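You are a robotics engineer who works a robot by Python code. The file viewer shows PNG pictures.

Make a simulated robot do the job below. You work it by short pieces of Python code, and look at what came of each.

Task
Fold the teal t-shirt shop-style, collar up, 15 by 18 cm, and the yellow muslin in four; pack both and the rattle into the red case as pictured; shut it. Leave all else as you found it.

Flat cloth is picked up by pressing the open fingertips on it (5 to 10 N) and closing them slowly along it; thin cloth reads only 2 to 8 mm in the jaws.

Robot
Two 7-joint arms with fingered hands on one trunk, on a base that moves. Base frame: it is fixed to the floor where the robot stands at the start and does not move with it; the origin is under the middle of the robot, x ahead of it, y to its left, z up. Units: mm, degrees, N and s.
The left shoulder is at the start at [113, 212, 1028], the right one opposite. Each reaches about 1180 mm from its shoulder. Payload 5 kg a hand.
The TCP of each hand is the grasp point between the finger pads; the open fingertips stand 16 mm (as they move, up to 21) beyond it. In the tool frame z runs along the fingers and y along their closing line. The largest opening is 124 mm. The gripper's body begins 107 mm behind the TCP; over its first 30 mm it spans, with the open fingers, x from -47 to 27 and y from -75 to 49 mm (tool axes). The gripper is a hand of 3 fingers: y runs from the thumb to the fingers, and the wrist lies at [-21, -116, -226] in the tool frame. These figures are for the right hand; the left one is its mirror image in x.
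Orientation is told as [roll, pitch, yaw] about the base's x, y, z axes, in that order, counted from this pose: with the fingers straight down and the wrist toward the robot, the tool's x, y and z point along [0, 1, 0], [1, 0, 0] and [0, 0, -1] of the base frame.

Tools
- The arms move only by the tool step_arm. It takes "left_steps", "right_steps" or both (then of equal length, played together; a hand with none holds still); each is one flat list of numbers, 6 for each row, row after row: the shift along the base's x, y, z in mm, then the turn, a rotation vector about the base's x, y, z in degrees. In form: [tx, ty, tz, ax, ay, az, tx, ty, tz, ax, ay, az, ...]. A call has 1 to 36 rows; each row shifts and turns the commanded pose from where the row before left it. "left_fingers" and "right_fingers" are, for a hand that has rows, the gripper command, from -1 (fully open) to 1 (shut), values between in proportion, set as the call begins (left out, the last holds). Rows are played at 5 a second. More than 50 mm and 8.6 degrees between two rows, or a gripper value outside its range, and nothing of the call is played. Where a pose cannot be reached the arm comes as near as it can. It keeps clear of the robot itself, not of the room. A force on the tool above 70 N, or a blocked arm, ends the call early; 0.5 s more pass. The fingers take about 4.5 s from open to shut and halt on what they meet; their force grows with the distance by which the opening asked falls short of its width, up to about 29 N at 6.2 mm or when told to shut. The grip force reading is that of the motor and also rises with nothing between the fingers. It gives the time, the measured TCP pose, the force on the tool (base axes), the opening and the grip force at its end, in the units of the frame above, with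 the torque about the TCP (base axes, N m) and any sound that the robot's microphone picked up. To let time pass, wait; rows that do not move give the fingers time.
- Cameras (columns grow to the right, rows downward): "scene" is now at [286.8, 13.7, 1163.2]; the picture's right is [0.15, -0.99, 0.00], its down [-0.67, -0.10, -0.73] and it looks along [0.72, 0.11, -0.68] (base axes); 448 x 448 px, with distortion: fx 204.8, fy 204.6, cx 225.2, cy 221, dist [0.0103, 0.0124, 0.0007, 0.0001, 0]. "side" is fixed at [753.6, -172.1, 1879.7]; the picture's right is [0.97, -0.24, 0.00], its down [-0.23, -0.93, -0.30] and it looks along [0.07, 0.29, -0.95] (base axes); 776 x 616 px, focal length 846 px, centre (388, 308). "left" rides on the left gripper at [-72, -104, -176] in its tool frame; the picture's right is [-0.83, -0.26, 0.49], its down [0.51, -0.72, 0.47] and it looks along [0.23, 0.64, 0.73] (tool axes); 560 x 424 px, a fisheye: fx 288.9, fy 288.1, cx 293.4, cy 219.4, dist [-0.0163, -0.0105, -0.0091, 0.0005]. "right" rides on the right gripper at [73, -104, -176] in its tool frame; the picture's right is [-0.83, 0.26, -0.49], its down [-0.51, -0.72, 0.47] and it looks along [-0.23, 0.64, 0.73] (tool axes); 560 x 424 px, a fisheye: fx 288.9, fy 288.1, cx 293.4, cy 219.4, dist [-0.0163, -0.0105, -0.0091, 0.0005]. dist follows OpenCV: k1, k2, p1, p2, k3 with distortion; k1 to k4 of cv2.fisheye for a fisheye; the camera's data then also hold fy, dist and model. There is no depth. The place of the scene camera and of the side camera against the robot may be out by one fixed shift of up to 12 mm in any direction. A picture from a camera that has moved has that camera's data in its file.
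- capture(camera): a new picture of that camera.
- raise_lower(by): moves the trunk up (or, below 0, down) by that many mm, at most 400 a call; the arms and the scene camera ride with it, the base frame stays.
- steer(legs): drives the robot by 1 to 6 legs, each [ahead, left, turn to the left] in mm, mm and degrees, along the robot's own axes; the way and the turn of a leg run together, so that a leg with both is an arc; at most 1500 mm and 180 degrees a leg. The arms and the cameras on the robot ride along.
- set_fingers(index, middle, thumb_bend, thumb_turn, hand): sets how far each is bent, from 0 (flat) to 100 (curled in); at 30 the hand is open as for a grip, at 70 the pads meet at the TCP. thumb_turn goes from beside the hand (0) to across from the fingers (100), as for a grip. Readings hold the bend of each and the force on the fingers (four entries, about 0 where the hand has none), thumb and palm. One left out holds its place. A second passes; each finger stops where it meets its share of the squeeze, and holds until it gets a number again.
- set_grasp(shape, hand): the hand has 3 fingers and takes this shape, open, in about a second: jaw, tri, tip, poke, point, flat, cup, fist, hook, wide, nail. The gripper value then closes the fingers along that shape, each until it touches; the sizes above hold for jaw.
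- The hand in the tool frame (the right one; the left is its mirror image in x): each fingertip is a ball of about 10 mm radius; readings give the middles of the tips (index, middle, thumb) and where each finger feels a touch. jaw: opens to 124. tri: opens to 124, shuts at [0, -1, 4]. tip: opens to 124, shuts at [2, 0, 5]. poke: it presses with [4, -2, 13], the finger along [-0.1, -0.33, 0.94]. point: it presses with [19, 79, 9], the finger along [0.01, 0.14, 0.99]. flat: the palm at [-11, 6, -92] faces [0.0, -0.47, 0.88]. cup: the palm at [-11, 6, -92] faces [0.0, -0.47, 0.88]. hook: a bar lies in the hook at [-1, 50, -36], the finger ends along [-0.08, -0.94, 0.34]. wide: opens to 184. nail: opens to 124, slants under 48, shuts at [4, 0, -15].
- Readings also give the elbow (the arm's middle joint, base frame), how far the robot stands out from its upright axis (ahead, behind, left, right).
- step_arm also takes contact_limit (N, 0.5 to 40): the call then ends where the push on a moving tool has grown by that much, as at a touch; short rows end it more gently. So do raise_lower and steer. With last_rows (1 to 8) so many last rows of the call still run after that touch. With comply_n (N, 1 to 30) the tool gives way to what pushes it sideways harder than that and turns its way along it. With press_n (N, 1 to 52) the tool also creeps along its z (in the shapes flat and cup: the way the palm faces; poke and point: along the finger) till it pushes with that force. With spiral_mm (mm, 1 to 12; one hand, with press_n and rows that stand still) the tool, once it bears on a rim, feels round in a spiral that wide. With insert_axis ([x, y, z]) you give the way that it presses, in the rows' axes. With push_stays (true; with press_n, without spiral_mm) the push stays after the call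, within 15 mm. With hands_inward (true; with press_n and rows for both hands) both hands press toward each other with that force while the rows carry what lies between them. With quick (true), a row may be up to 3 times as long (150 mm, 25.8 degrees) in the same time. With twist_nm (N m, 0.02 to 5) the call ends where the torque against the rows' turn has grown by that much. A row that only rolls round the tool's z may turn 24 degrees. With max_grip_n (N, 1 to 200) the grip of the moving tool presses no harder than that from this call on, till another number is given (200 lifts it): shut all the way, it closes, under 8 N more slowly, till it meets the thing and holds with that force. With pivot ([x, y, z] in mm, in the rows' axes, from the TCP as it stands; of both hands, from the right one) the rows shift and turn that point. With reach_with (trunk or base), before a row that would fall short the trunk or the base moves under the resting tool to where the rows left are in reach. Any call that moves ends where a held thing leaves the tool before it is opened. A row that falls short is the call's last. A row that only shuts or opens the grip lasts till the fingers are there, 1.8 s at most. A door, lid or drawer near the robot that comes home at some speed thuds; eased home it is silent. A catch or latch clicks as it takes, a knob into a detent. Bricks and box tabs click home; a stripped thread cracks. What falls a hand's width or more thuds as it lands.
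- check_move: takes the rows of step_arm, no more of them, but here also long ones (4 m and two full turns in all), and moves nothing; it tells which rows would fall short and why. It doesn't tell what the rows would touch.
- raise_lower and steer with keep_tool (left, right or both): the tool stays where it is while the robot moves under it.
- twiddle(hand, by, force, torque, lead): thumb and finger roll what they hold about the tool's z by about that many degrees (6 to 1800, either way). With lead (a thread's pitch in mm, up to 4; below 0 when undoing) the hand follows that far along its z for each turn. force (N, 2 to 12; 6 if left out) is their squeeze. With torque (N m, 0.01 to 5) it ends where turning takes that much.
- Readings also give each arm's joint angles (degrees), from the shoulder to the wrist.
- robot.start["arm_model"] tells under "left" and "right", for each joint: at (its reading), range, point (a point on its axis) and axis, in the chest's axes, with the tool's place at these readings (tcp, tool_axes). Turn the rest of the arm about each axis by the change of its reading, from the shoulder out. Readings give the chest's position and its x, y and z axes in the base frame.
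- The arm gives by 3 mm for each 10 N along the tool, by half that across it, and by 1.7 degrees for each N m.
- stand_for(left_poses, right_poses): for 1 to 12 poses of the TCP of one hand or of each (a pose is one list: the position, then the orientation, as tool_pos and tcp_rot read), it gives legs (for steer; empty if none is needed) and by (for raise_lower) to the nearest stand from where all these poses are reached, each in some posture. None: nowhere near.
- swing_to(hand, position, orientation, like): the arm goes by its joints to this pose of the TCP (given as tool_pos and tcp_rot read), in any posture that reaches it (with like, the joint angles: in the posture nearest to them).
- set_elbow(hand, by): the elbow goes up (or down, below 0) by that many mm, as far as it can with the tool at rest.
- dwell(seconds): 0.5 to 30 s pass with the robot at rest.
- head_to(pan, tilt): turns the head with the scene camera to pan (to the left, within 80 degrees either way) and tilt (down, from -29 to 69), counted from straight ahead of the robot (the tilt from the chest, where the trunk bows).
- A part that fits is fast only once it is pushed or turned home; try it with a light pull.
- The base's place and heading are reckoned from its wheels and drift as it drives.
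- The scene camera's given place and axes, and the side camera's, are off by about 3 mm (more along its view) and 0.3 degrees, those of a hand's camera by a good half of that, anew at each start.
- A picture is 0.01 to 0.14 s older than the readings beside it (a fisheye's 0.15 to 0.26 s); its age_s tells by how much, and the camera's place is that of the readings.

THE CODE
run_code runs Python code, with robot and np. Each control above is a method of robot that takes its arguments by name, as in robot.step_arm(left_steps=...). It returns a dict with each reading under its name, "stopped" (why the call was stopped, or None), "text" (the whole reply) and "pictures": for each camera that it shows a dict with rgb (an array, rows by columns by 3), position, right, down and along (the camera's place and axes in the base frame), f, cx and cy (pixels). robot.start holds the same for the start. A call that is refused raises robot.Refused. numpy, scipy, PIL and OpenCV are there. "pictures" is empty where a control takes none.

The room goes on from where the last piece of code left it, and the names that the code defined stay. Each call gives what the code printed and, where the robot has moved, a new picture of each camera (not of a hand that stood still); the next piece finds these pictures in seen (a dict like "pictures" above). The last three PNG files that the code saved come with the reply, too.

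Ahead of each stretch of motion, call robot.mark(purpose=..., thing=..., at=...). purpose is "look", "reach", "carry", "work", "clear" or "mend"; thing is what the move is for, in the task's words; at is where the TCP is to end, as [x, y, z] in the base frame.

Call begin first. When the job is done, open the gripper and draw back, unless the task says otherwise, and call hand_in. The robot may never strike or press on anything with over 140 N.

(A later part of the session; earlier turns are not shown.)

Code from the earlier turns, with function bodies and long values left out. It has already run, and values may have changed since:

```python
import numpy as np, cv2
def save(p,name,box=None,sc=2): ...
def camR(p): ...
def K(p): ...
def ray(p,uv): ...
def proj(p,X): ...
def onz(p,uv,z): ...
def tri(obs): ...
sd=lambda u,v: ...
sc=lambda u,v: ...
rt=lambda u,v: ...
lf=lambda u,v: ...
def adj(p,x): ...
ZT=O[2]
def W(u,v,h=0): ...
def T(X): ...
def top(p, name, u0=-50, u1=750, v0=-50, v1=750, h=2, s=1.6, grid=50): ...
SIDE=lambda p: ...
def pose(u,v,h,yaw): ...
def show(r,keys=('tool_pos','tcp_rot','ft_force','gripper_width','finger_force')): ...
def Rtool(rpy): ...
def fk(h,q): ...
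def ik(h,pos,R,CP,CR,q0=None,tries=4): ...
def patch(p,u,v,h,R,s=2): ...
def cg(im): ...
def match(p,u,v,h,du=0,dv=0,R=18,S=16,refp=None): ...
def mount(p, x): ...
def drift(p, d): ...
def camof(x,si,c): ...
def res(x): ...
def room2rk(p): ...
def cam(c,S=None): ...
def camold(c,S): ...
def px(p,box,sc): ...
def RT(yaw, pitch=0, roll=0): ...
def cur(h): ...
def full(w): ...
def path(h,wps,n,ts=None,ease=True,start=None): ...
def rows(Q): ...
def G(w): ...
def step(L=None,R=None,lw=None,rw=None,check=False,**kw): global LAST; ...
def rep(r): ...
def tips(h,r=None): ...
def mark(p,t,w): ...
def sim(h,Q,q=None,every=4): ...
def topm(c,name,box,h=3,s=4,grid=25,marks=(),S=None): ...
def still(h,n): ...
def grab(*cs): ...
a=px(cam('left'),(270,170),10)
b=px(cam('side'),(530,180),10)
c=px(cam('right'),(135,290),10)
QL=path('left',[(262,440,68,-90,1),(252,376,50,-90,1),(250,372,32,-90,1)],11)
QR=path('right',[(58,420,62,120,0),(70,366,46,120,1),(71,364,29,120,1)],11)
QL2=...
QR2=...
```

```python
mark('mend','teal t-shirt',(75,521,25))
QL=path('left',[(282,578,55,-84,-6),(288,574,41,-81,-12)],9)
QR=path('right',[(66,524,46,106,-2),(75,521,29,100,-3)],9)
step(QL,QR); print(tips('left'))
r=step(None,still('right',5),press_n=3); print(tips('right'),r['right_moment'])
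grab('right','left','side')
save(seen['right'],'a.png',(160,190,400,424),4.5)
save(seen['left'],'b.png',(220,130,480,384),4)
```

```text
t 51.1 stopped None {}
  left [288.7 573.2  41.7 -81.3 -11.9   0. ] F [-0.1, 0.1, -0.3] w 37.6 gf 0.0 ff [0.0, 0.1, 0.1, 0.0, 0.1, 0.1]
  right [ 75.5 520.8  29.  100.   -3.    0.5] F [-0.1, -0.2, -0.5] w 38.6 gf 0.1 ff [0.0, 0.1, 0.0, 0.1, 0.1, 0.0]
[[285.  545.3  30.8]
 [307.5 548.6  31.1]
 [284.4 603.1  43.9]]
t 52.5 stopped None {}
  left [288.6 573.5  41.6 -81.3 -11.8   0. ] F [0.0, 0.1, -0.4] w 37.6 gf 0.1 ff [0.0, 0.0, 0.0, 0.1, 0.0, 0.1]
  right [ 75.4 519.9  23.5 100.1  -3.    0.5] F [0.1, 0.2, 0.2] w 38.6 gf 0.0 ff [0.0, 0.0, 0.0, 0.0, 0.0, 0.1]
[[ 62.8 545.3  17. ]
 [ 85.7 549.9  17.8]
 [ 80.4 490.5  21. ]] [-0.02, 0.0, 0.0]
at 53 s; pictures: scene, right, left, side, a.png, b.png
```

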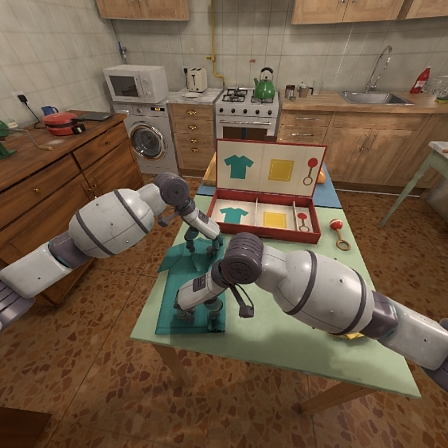

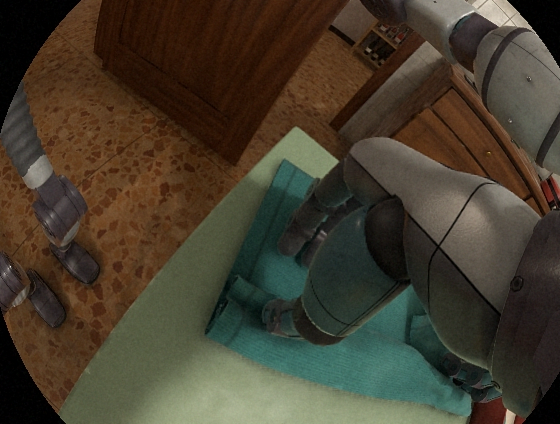

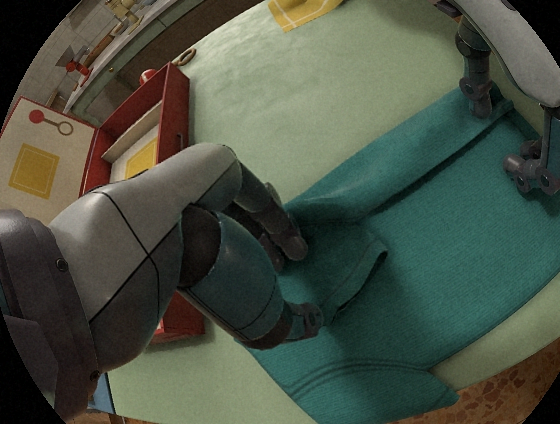

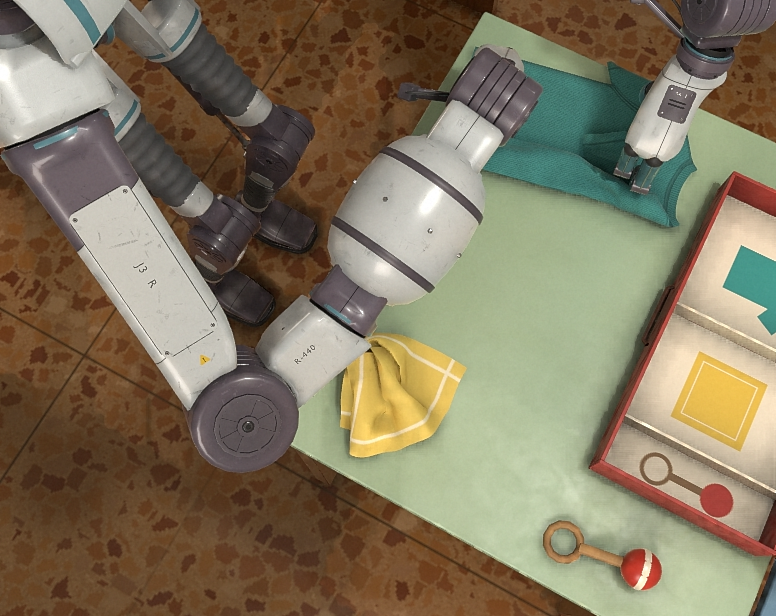

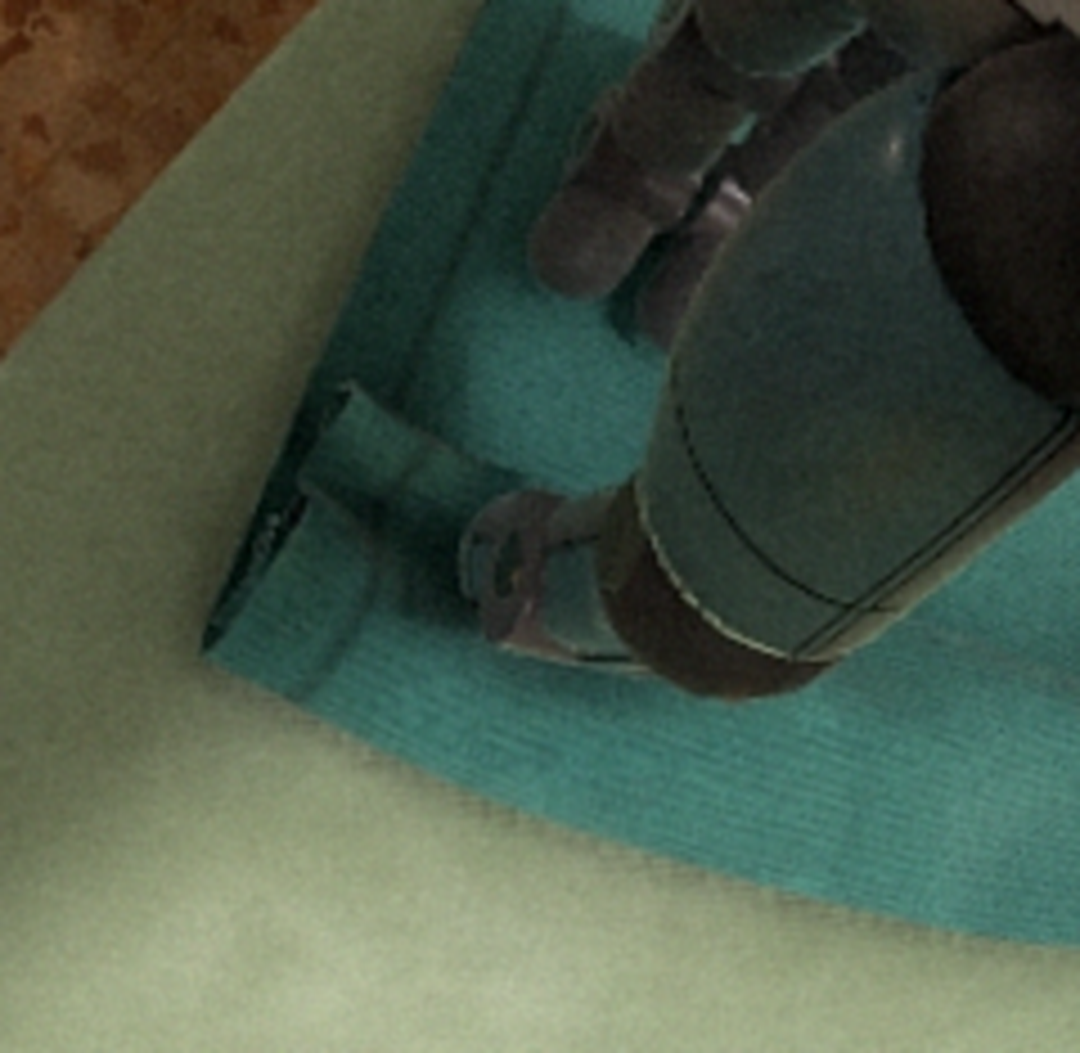

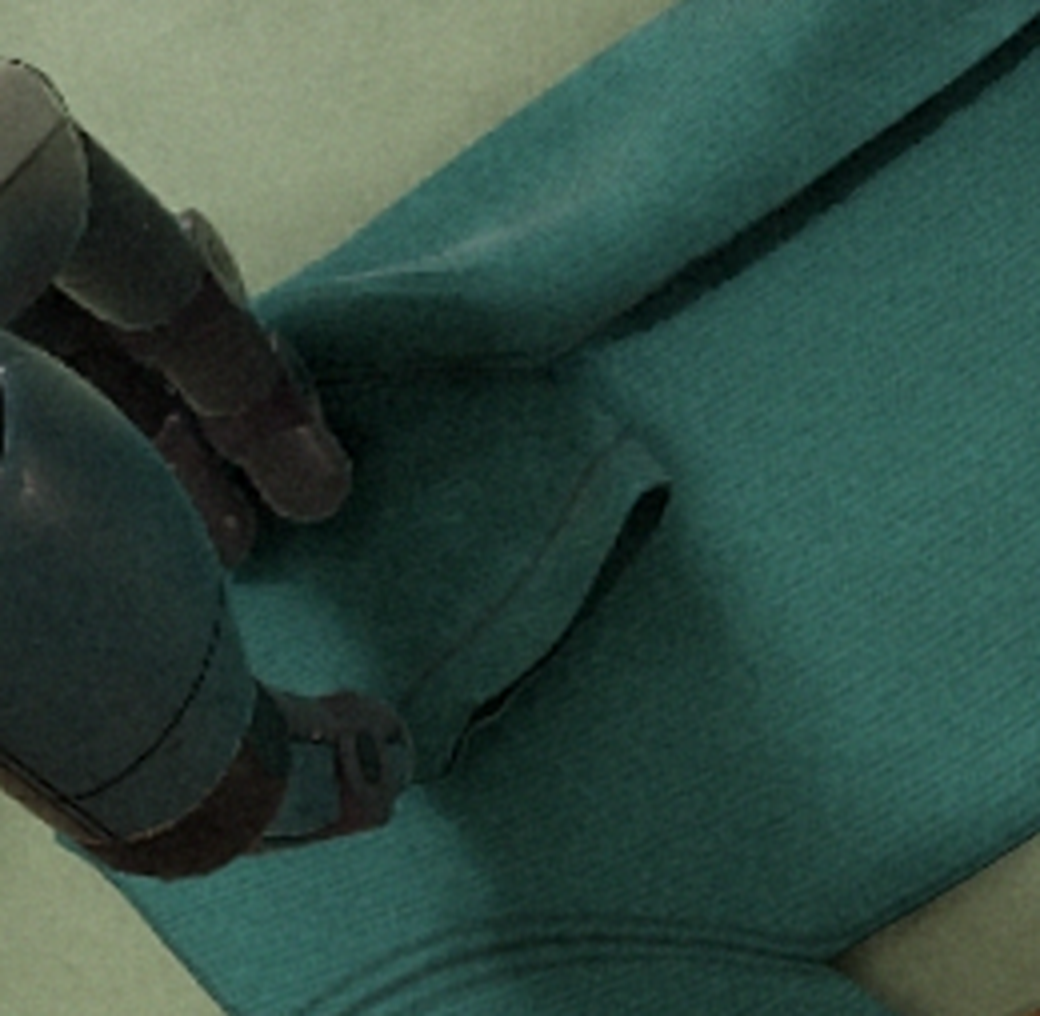

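```python
c=cur('right'); d=np.array([np.cos(np.radians(100)),np.sin(np.radians(100))])
Q=np.array([c]*9); sft=np.clip(np.arange(9)*2.7,0,14); Q[:,0]-=sft*d[0]; Q[:,1]-=sft*d[1]; Q[1:,2]-=0.7
r=step(None,Q,rw=66,press_n=3); print(tips('right'),r['right_moment'])
QL=path('left',[(291,559,39,-81,-12),(295,534,38,-81,-12)],10)
r=step(QL,None); print(tips('left'))
grab('right','left','side')
save(seen['right'],'a.png',(160,190,400,424),4.5)
save(seen['left'],'b.png',(220,130,480,384),4)
topm('side','c.png',(-30,420,350,750),h=6,s=2.4,grid=50)
```

```text
t 54.6 stopped None {}
  left [288.5 573.5  41.7 -81.3 -11.8   0. ] F [0.0, 0.0, -0.2] w 37.6 gf 0.0 ff [0.0, 0.0, 0.0, 0.0, 0.1, 0.0]
  right [ 77.5 506.5  22.3 100.1  -2.9   0.5] F [0.2, 0.2, 2.0] w 43.4 gf 2.1 ff [0.1, 0.1, 0.0, 0.1, 0.0, 0.0]
[[ 63.5 536.   15.9]
 [ 86.3 541.6  16.1]
 [ 81.7 480.6  20. ]] [0.05, -0.05, 0.0]
t 57.1 stopped None {}
  left [294.7 533.9  38.2 -80.8 -12.4   0. ] F [-0.2, 0.2, -0.6] w 37.6 gf 0.0 ff [0.1, 0.0, 0.1, 0.0, 0.1, 0.0]
  right [ 77.4 506.5  22.3 100.1  -2.9   0.5] F [0.3, 0.2, 2.1] w 41.8 gf 0.2 ff [0.0, 0.0, 0.0, 0.1, 0.0, 0.1]
[[291.2 506.   27. ]
 [313.6 509.5  27.4]
 [290.  563.7  40.6]]
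at 57 s; pictures: scene, right, left, side, a.png, b.png, c.png
```

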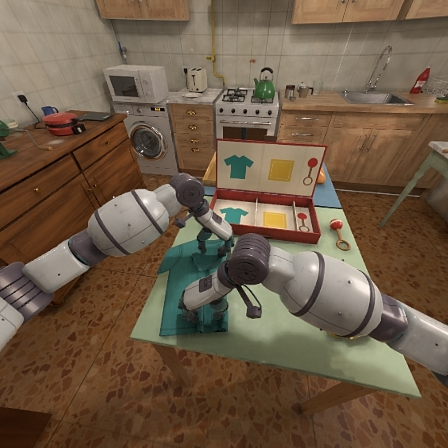

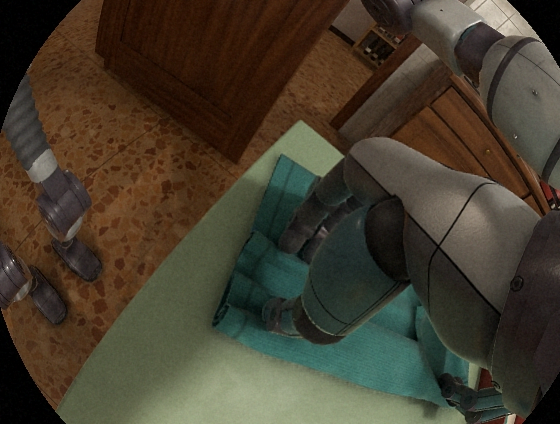

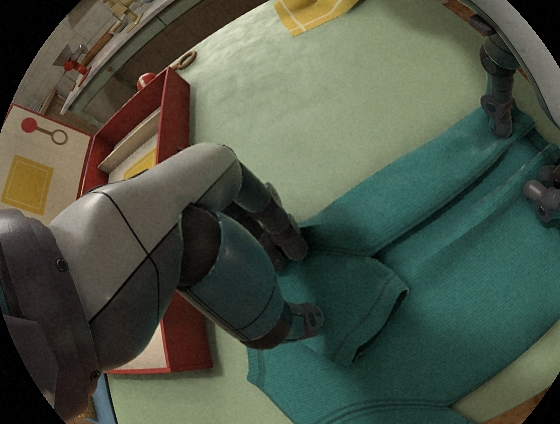

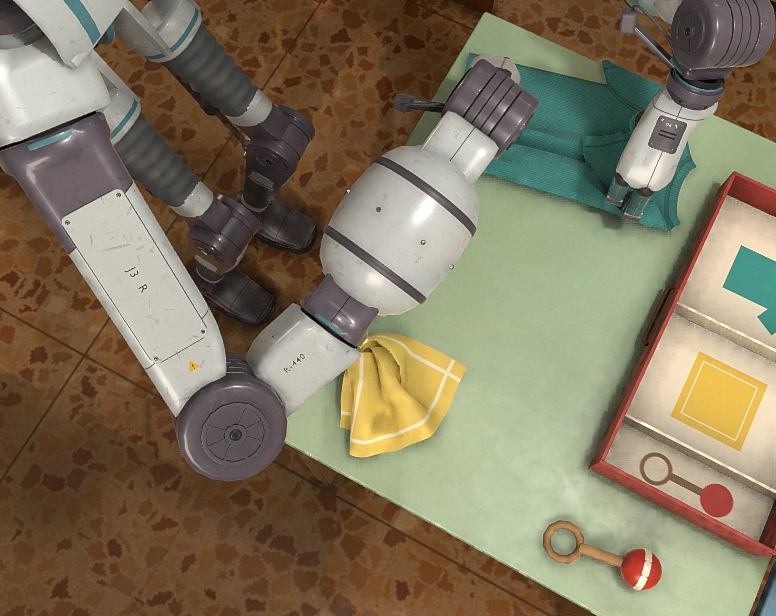

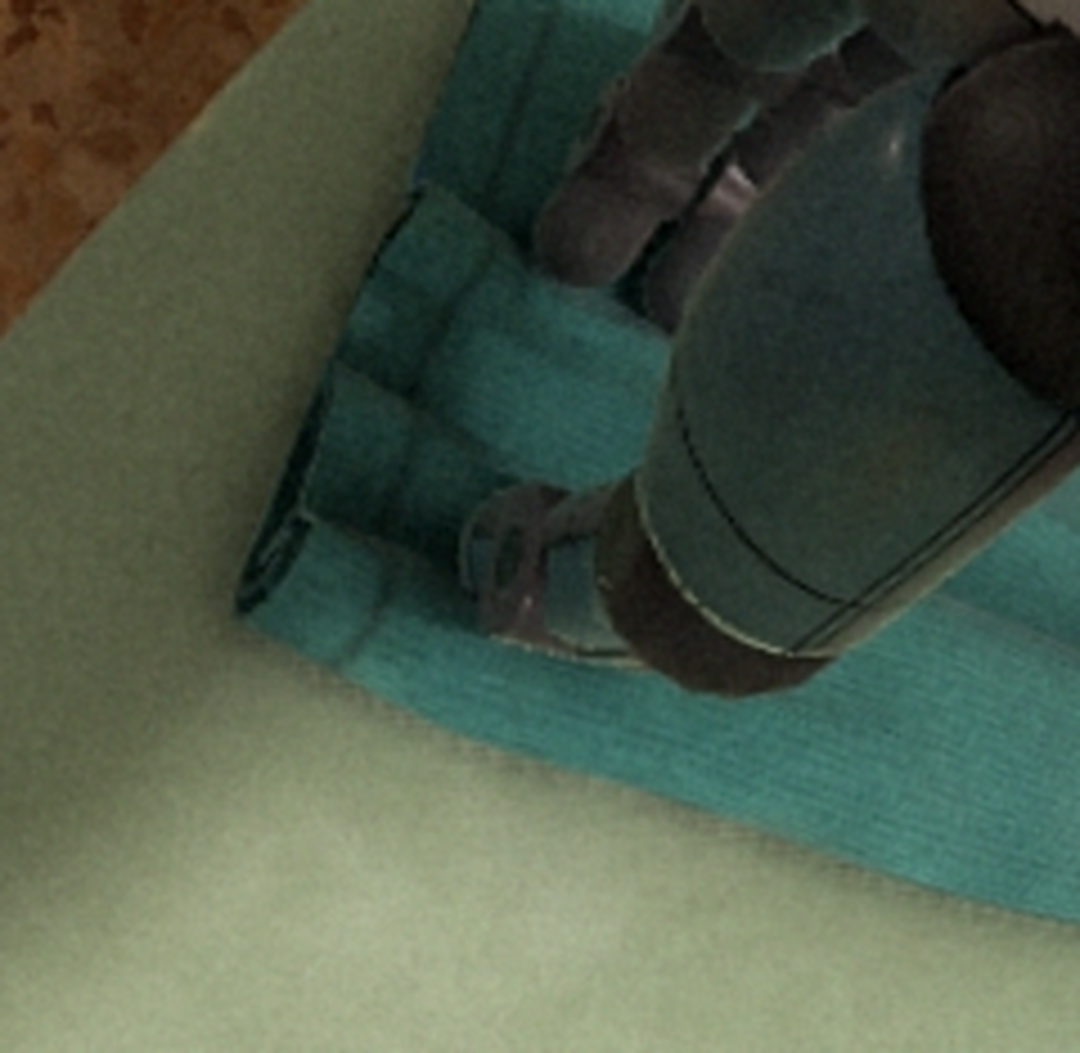

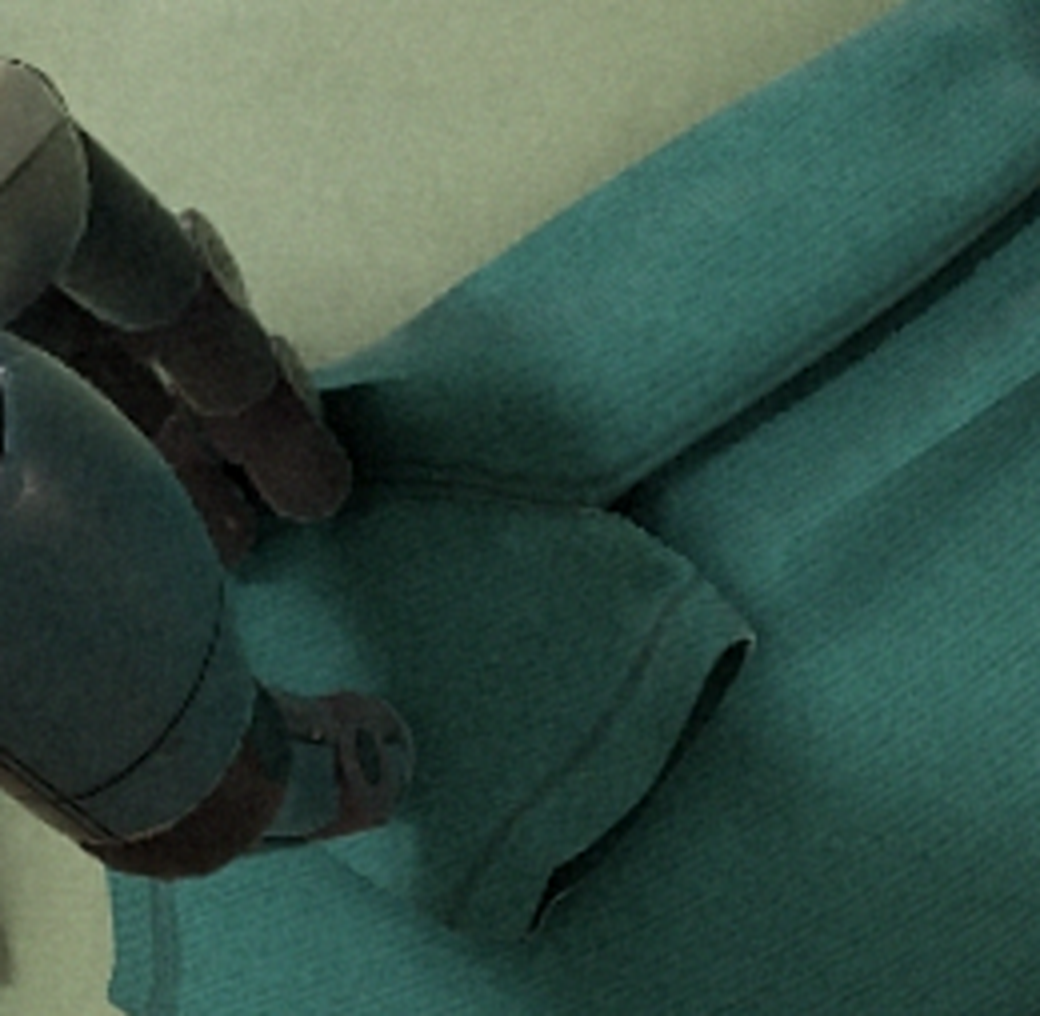

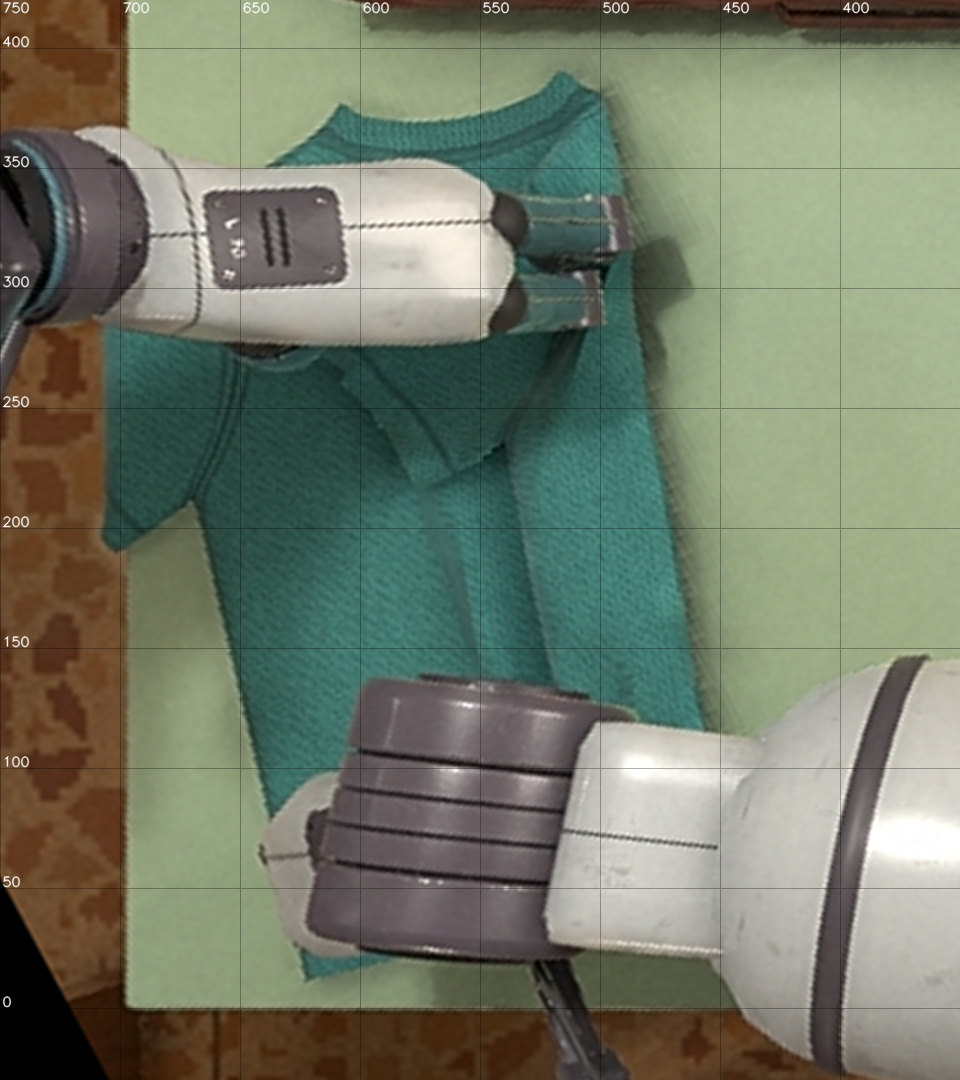

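```python
QR=path('right',[(75.5,517,22.3,100,-3),(75,519,44,100,-3)],9,ts=[.55,1])
QL=path('left',[(290,548,52,-80,-8),(270,580,62,-70,0)],9)
step(QL,QR,rw=38)
grab('right','left','side')
save(seen['right'],'a.png',(160,190,440,424),4.2)
save(seen['left'],'b.png',(220,60,560,400),3.4)
topm('side','c.png',(-30,420,350,750),h=6,s=2.4,grid=50)
```

```text
t 59.1 stopped stopped in row 9 (right hand): the held thing left the tool; the commanded pose is now the measured one {}
  left [270.8 577.7  61.2 -71.4  -0.4   0.3] F [0.3, 0.5, -0.2] w 37.6 gf 0.0 ff [0.0, 0.1, 0.0, 0.0, 0.0, 0.0]
  right [ 75.2 518.8  39.3 100.1  -3.3  -0.1] F [0.1, 0.5, -0.3] w 37.7 gf 0.1 ff [0.0, 0.0, 0.0, 0.0, 0.0, 0.1]
at 59 s; pictures: scene, right, left, side, a.png, b.png, c.png
```

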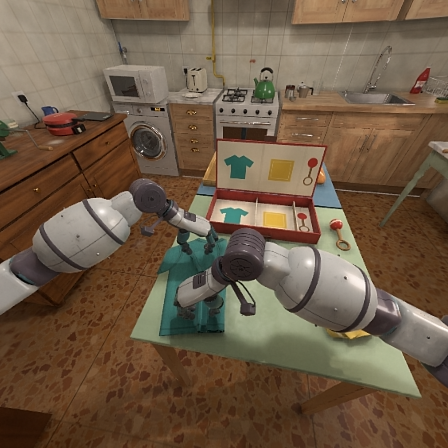

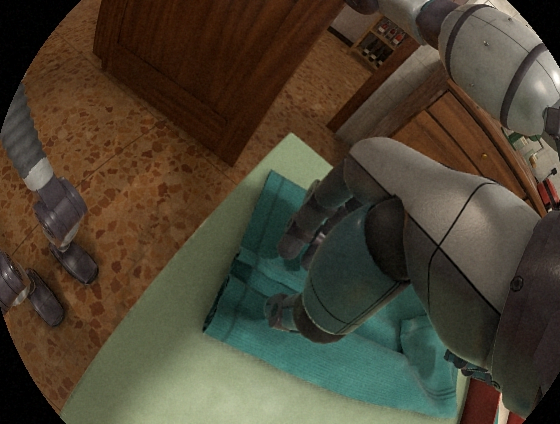

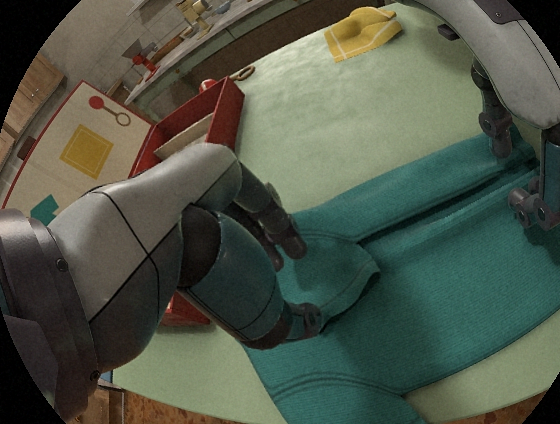

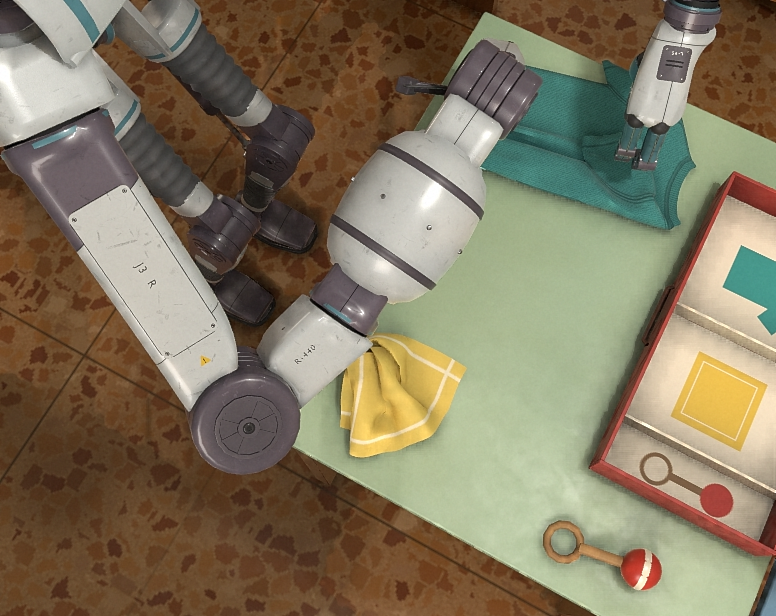

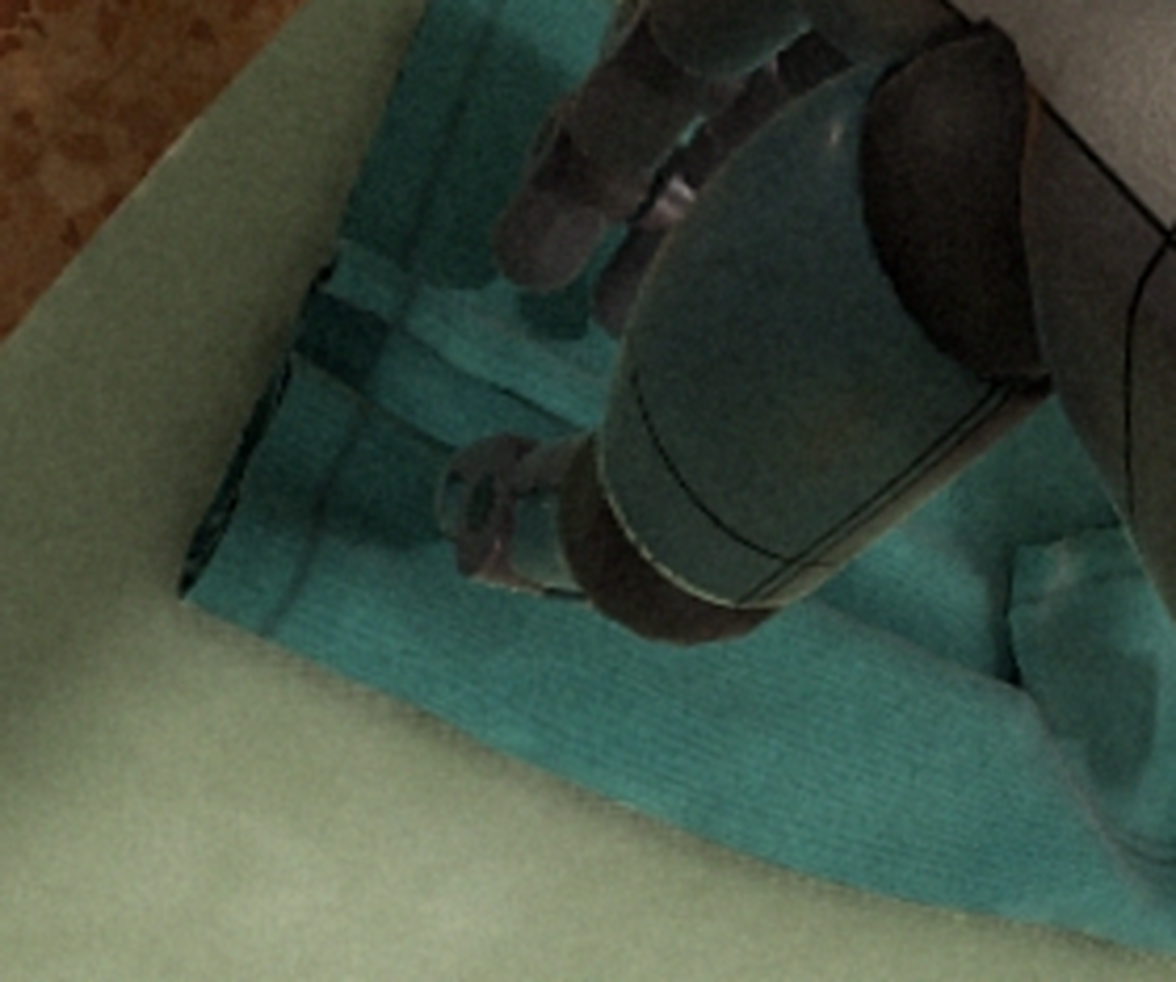

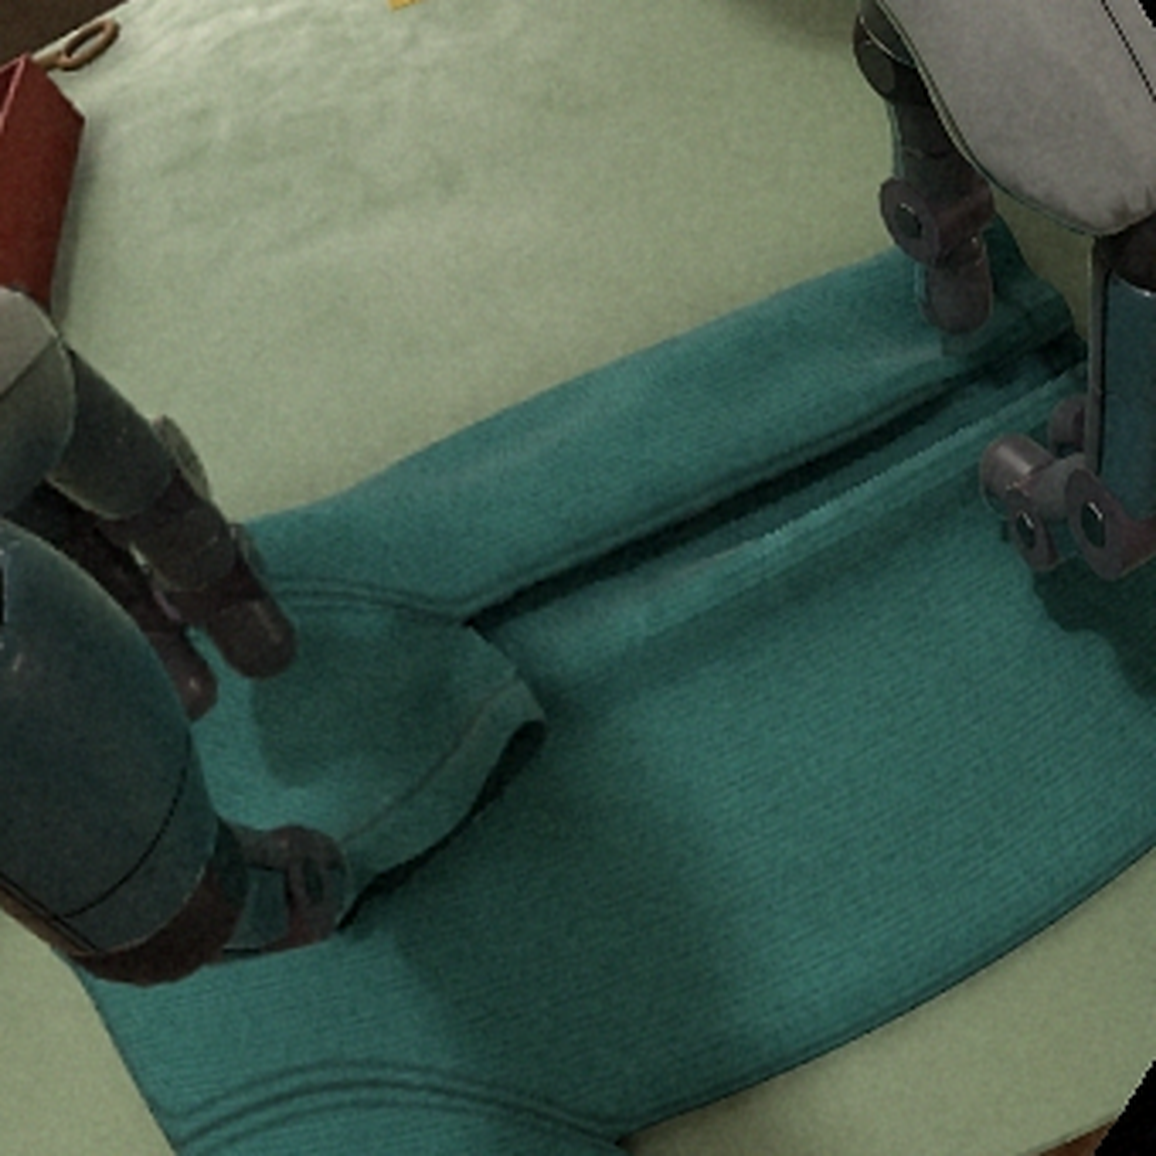

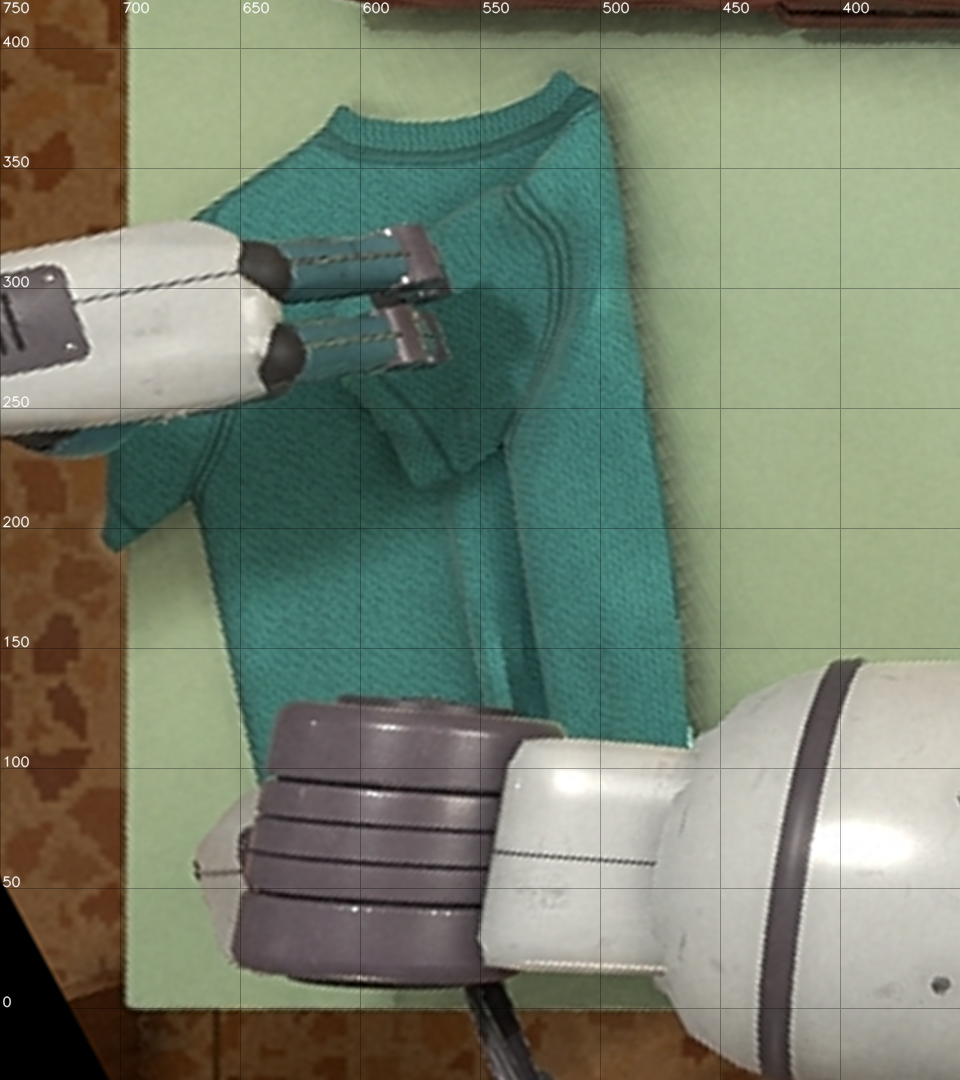

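```python
mark('mend','teal t-shirt',(186,440,30))
QL=path('left',[(200,606,60,-78,0),(150,618,30,-80,0.7)],10)
QR=path('right',[(130,497,52,100,-8),(177,481,34,100,-12)],10)
t=robot.check_move(left_steps=rows(QL),right_steps=rows(QR))['text']; print(t[:200])
if 'every row is in reach' in t:
    step(QL,QR,lw=30)
    step(still('left',5),None,press_n=7); print(tips('left'))
    r=step(None,still('right',8),press_n=2.5); print(tips('right'))
grab('right','left','side')
save(seen['right'],'a.png',(160,130,440,424),3.8)
```

```text
every row is in reach
left fingertips at the last pose, as now bent (base frame): [[1121.0, 388.0, 817.0], [1140.0, 375.0, 817.0], [1160.0, 432.0, 818.0]]
right fingertips at the last pose, as now ben
t 61.6 stopped None {}
  left [149.6 618.8  29.9 -79.6   1.   -0.3] F [2.2, 3.6, 0.3] w 28.4 gf 0.1 ff [0.0, 0.0, 0.1, 0.0, 0.0, 0.1]
  right [177.7 479.3  33.3 100.1 -12.    0.1] F [-2.4, -3.6, -0.3] w 37.2 gf 0.0 ff [0.0, 0.0, 0.1, 0.0, 0.0, 0.0]
t 63.2 stopped None {}
  left [149.  618.9  24.3 -80.1   1.5   0.1] F [1.1, 9.0, 4.0] w 30.3 gf 0.0 ff [0.0, 0.1, 0.1, 0.0, 0.1, 0.0]
  right [179.  478.3  32.5  99.2 -12.3   0.3] F [-1.2, -8.1, -3.0] w 37.6 gf 0.0 ff [0.1, 0.1, 0.0, 0.0, 0.0, 0.0]
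[[145.7 592.7  19.7]
 [169.2 597.2  19.7]
 [144.6 644.8  20.8]]
t 65.3 stopped None {}
  left [149.  619.2  23.9 -80.1   0.9   0. ] F [2.0, 6.6, 3.0] w 31.3 gf 0.1 ff [0.1, 0.0, 0.0, 0.0, 0.1, 0.0]
  right [179.5 478.2  27.5  99.4 -11.5   0.2] F [-1.7, -6.9, 4.0] w 37.2 gf 0.1 ff [0.0, 0.0, 0.1, 0.0, 0.1, 0.0]
[[166.  502.1  16.5]
 [190.8 507.6  16.7]
 [184.  448.2  30.1]]
at 65 s; pictures: scene, right, left, side, a.png
```

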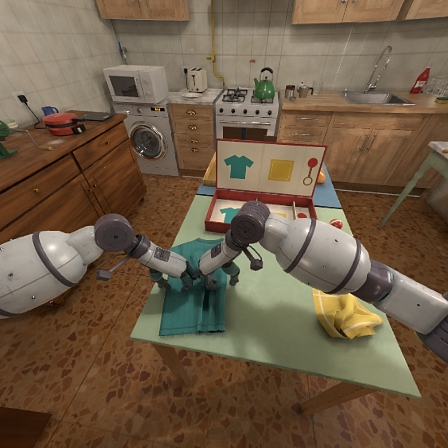

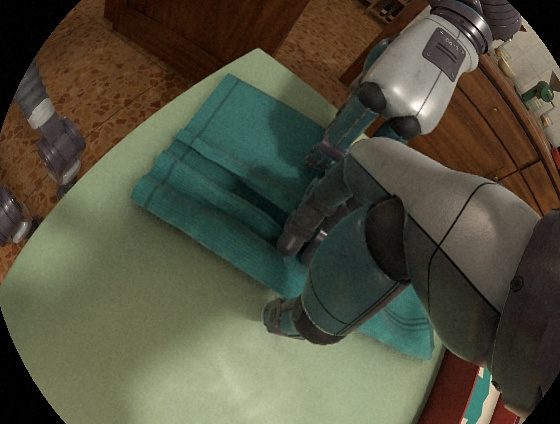

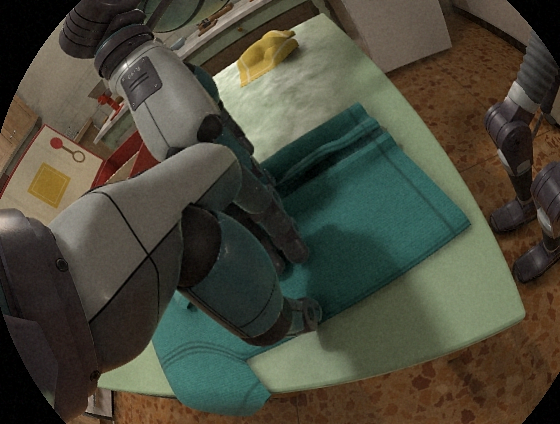

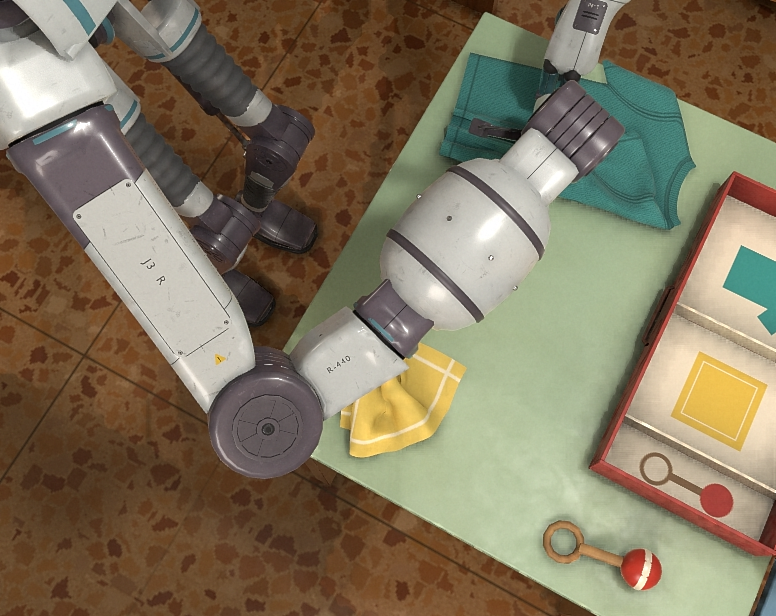

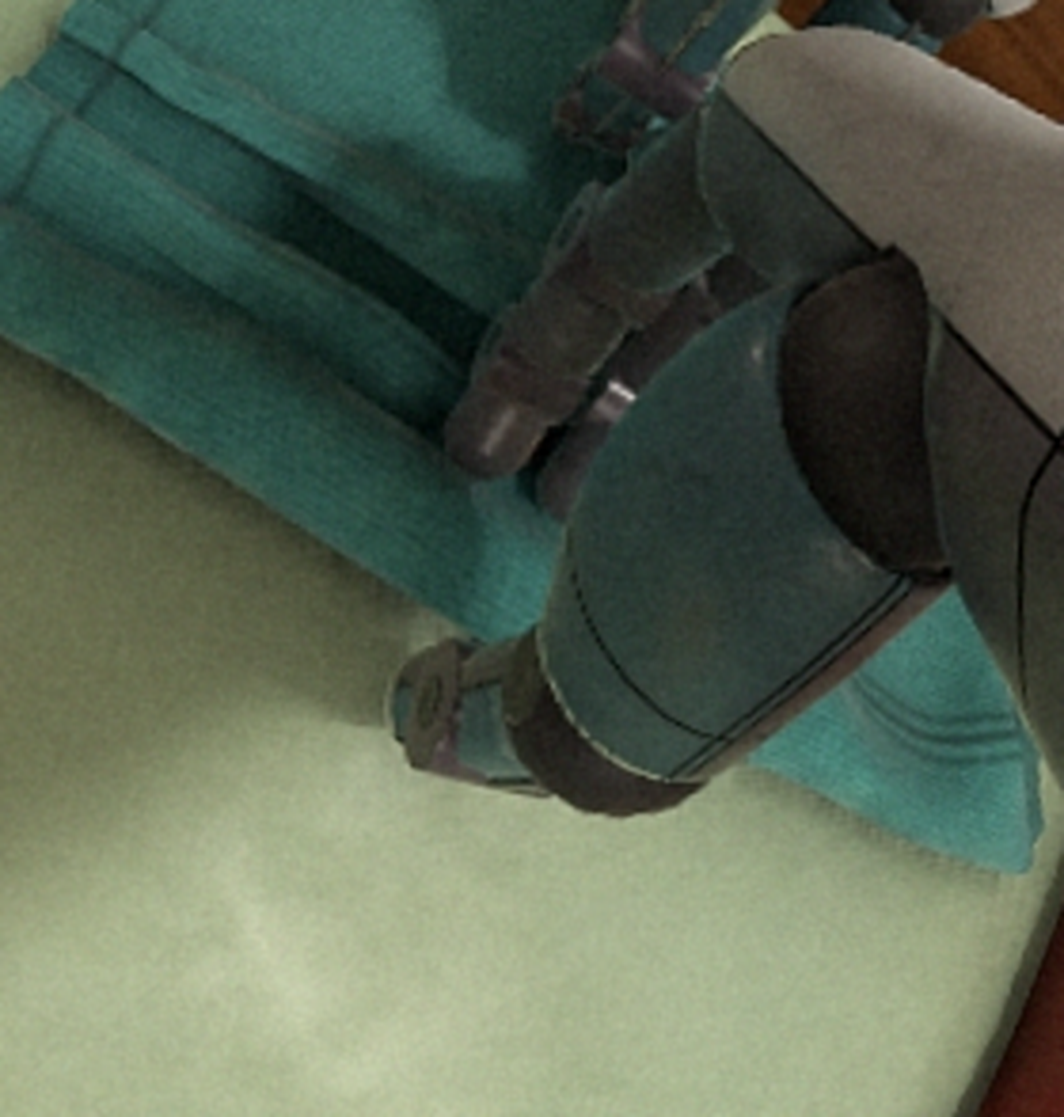

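```python
c=cur('right')
QR=path('right',[(c[0]+7,c[1]-41,c[2]+0.5,100,-12)],12)
r=step(None,QR,press_n=2); print(tips('right'))
grab('right','left','side','scene')
save(seen['right'],'a.png',(100,60,440,424),3.2)
topm('side','c.png',(-30,420,350,750),h=6,s=2.4,grid=50)
topm('scene','b.png',(-30,420,350,750),h=6,s=2.4,grid=50)
```

```text
t 68.1 stopped None {}
  left [150.  617.4  23.7 -80.    0.7  -0.1] F [-0.7, -0.4, 1.6] w 23.5 gf 0.6 ff [0.0, 0.1, 0.0, 0.0, 0.1, 0.0]
  right [184.5 438.3  28.6 100.3 -12.3   0.1] F [0.1, 0.8, 0.9] w 37.6 gf 0.0 ff [0.0, 0.0, 0.0, 0.0, 0.1, 0.0]
[[171.7 463.2  18.1]
 [194.6 467.3  17.2]
 [189.4 408.3  31.6]]
at 68 s; pictures: scene, right, left, side, a.png, c.png, b.png
```

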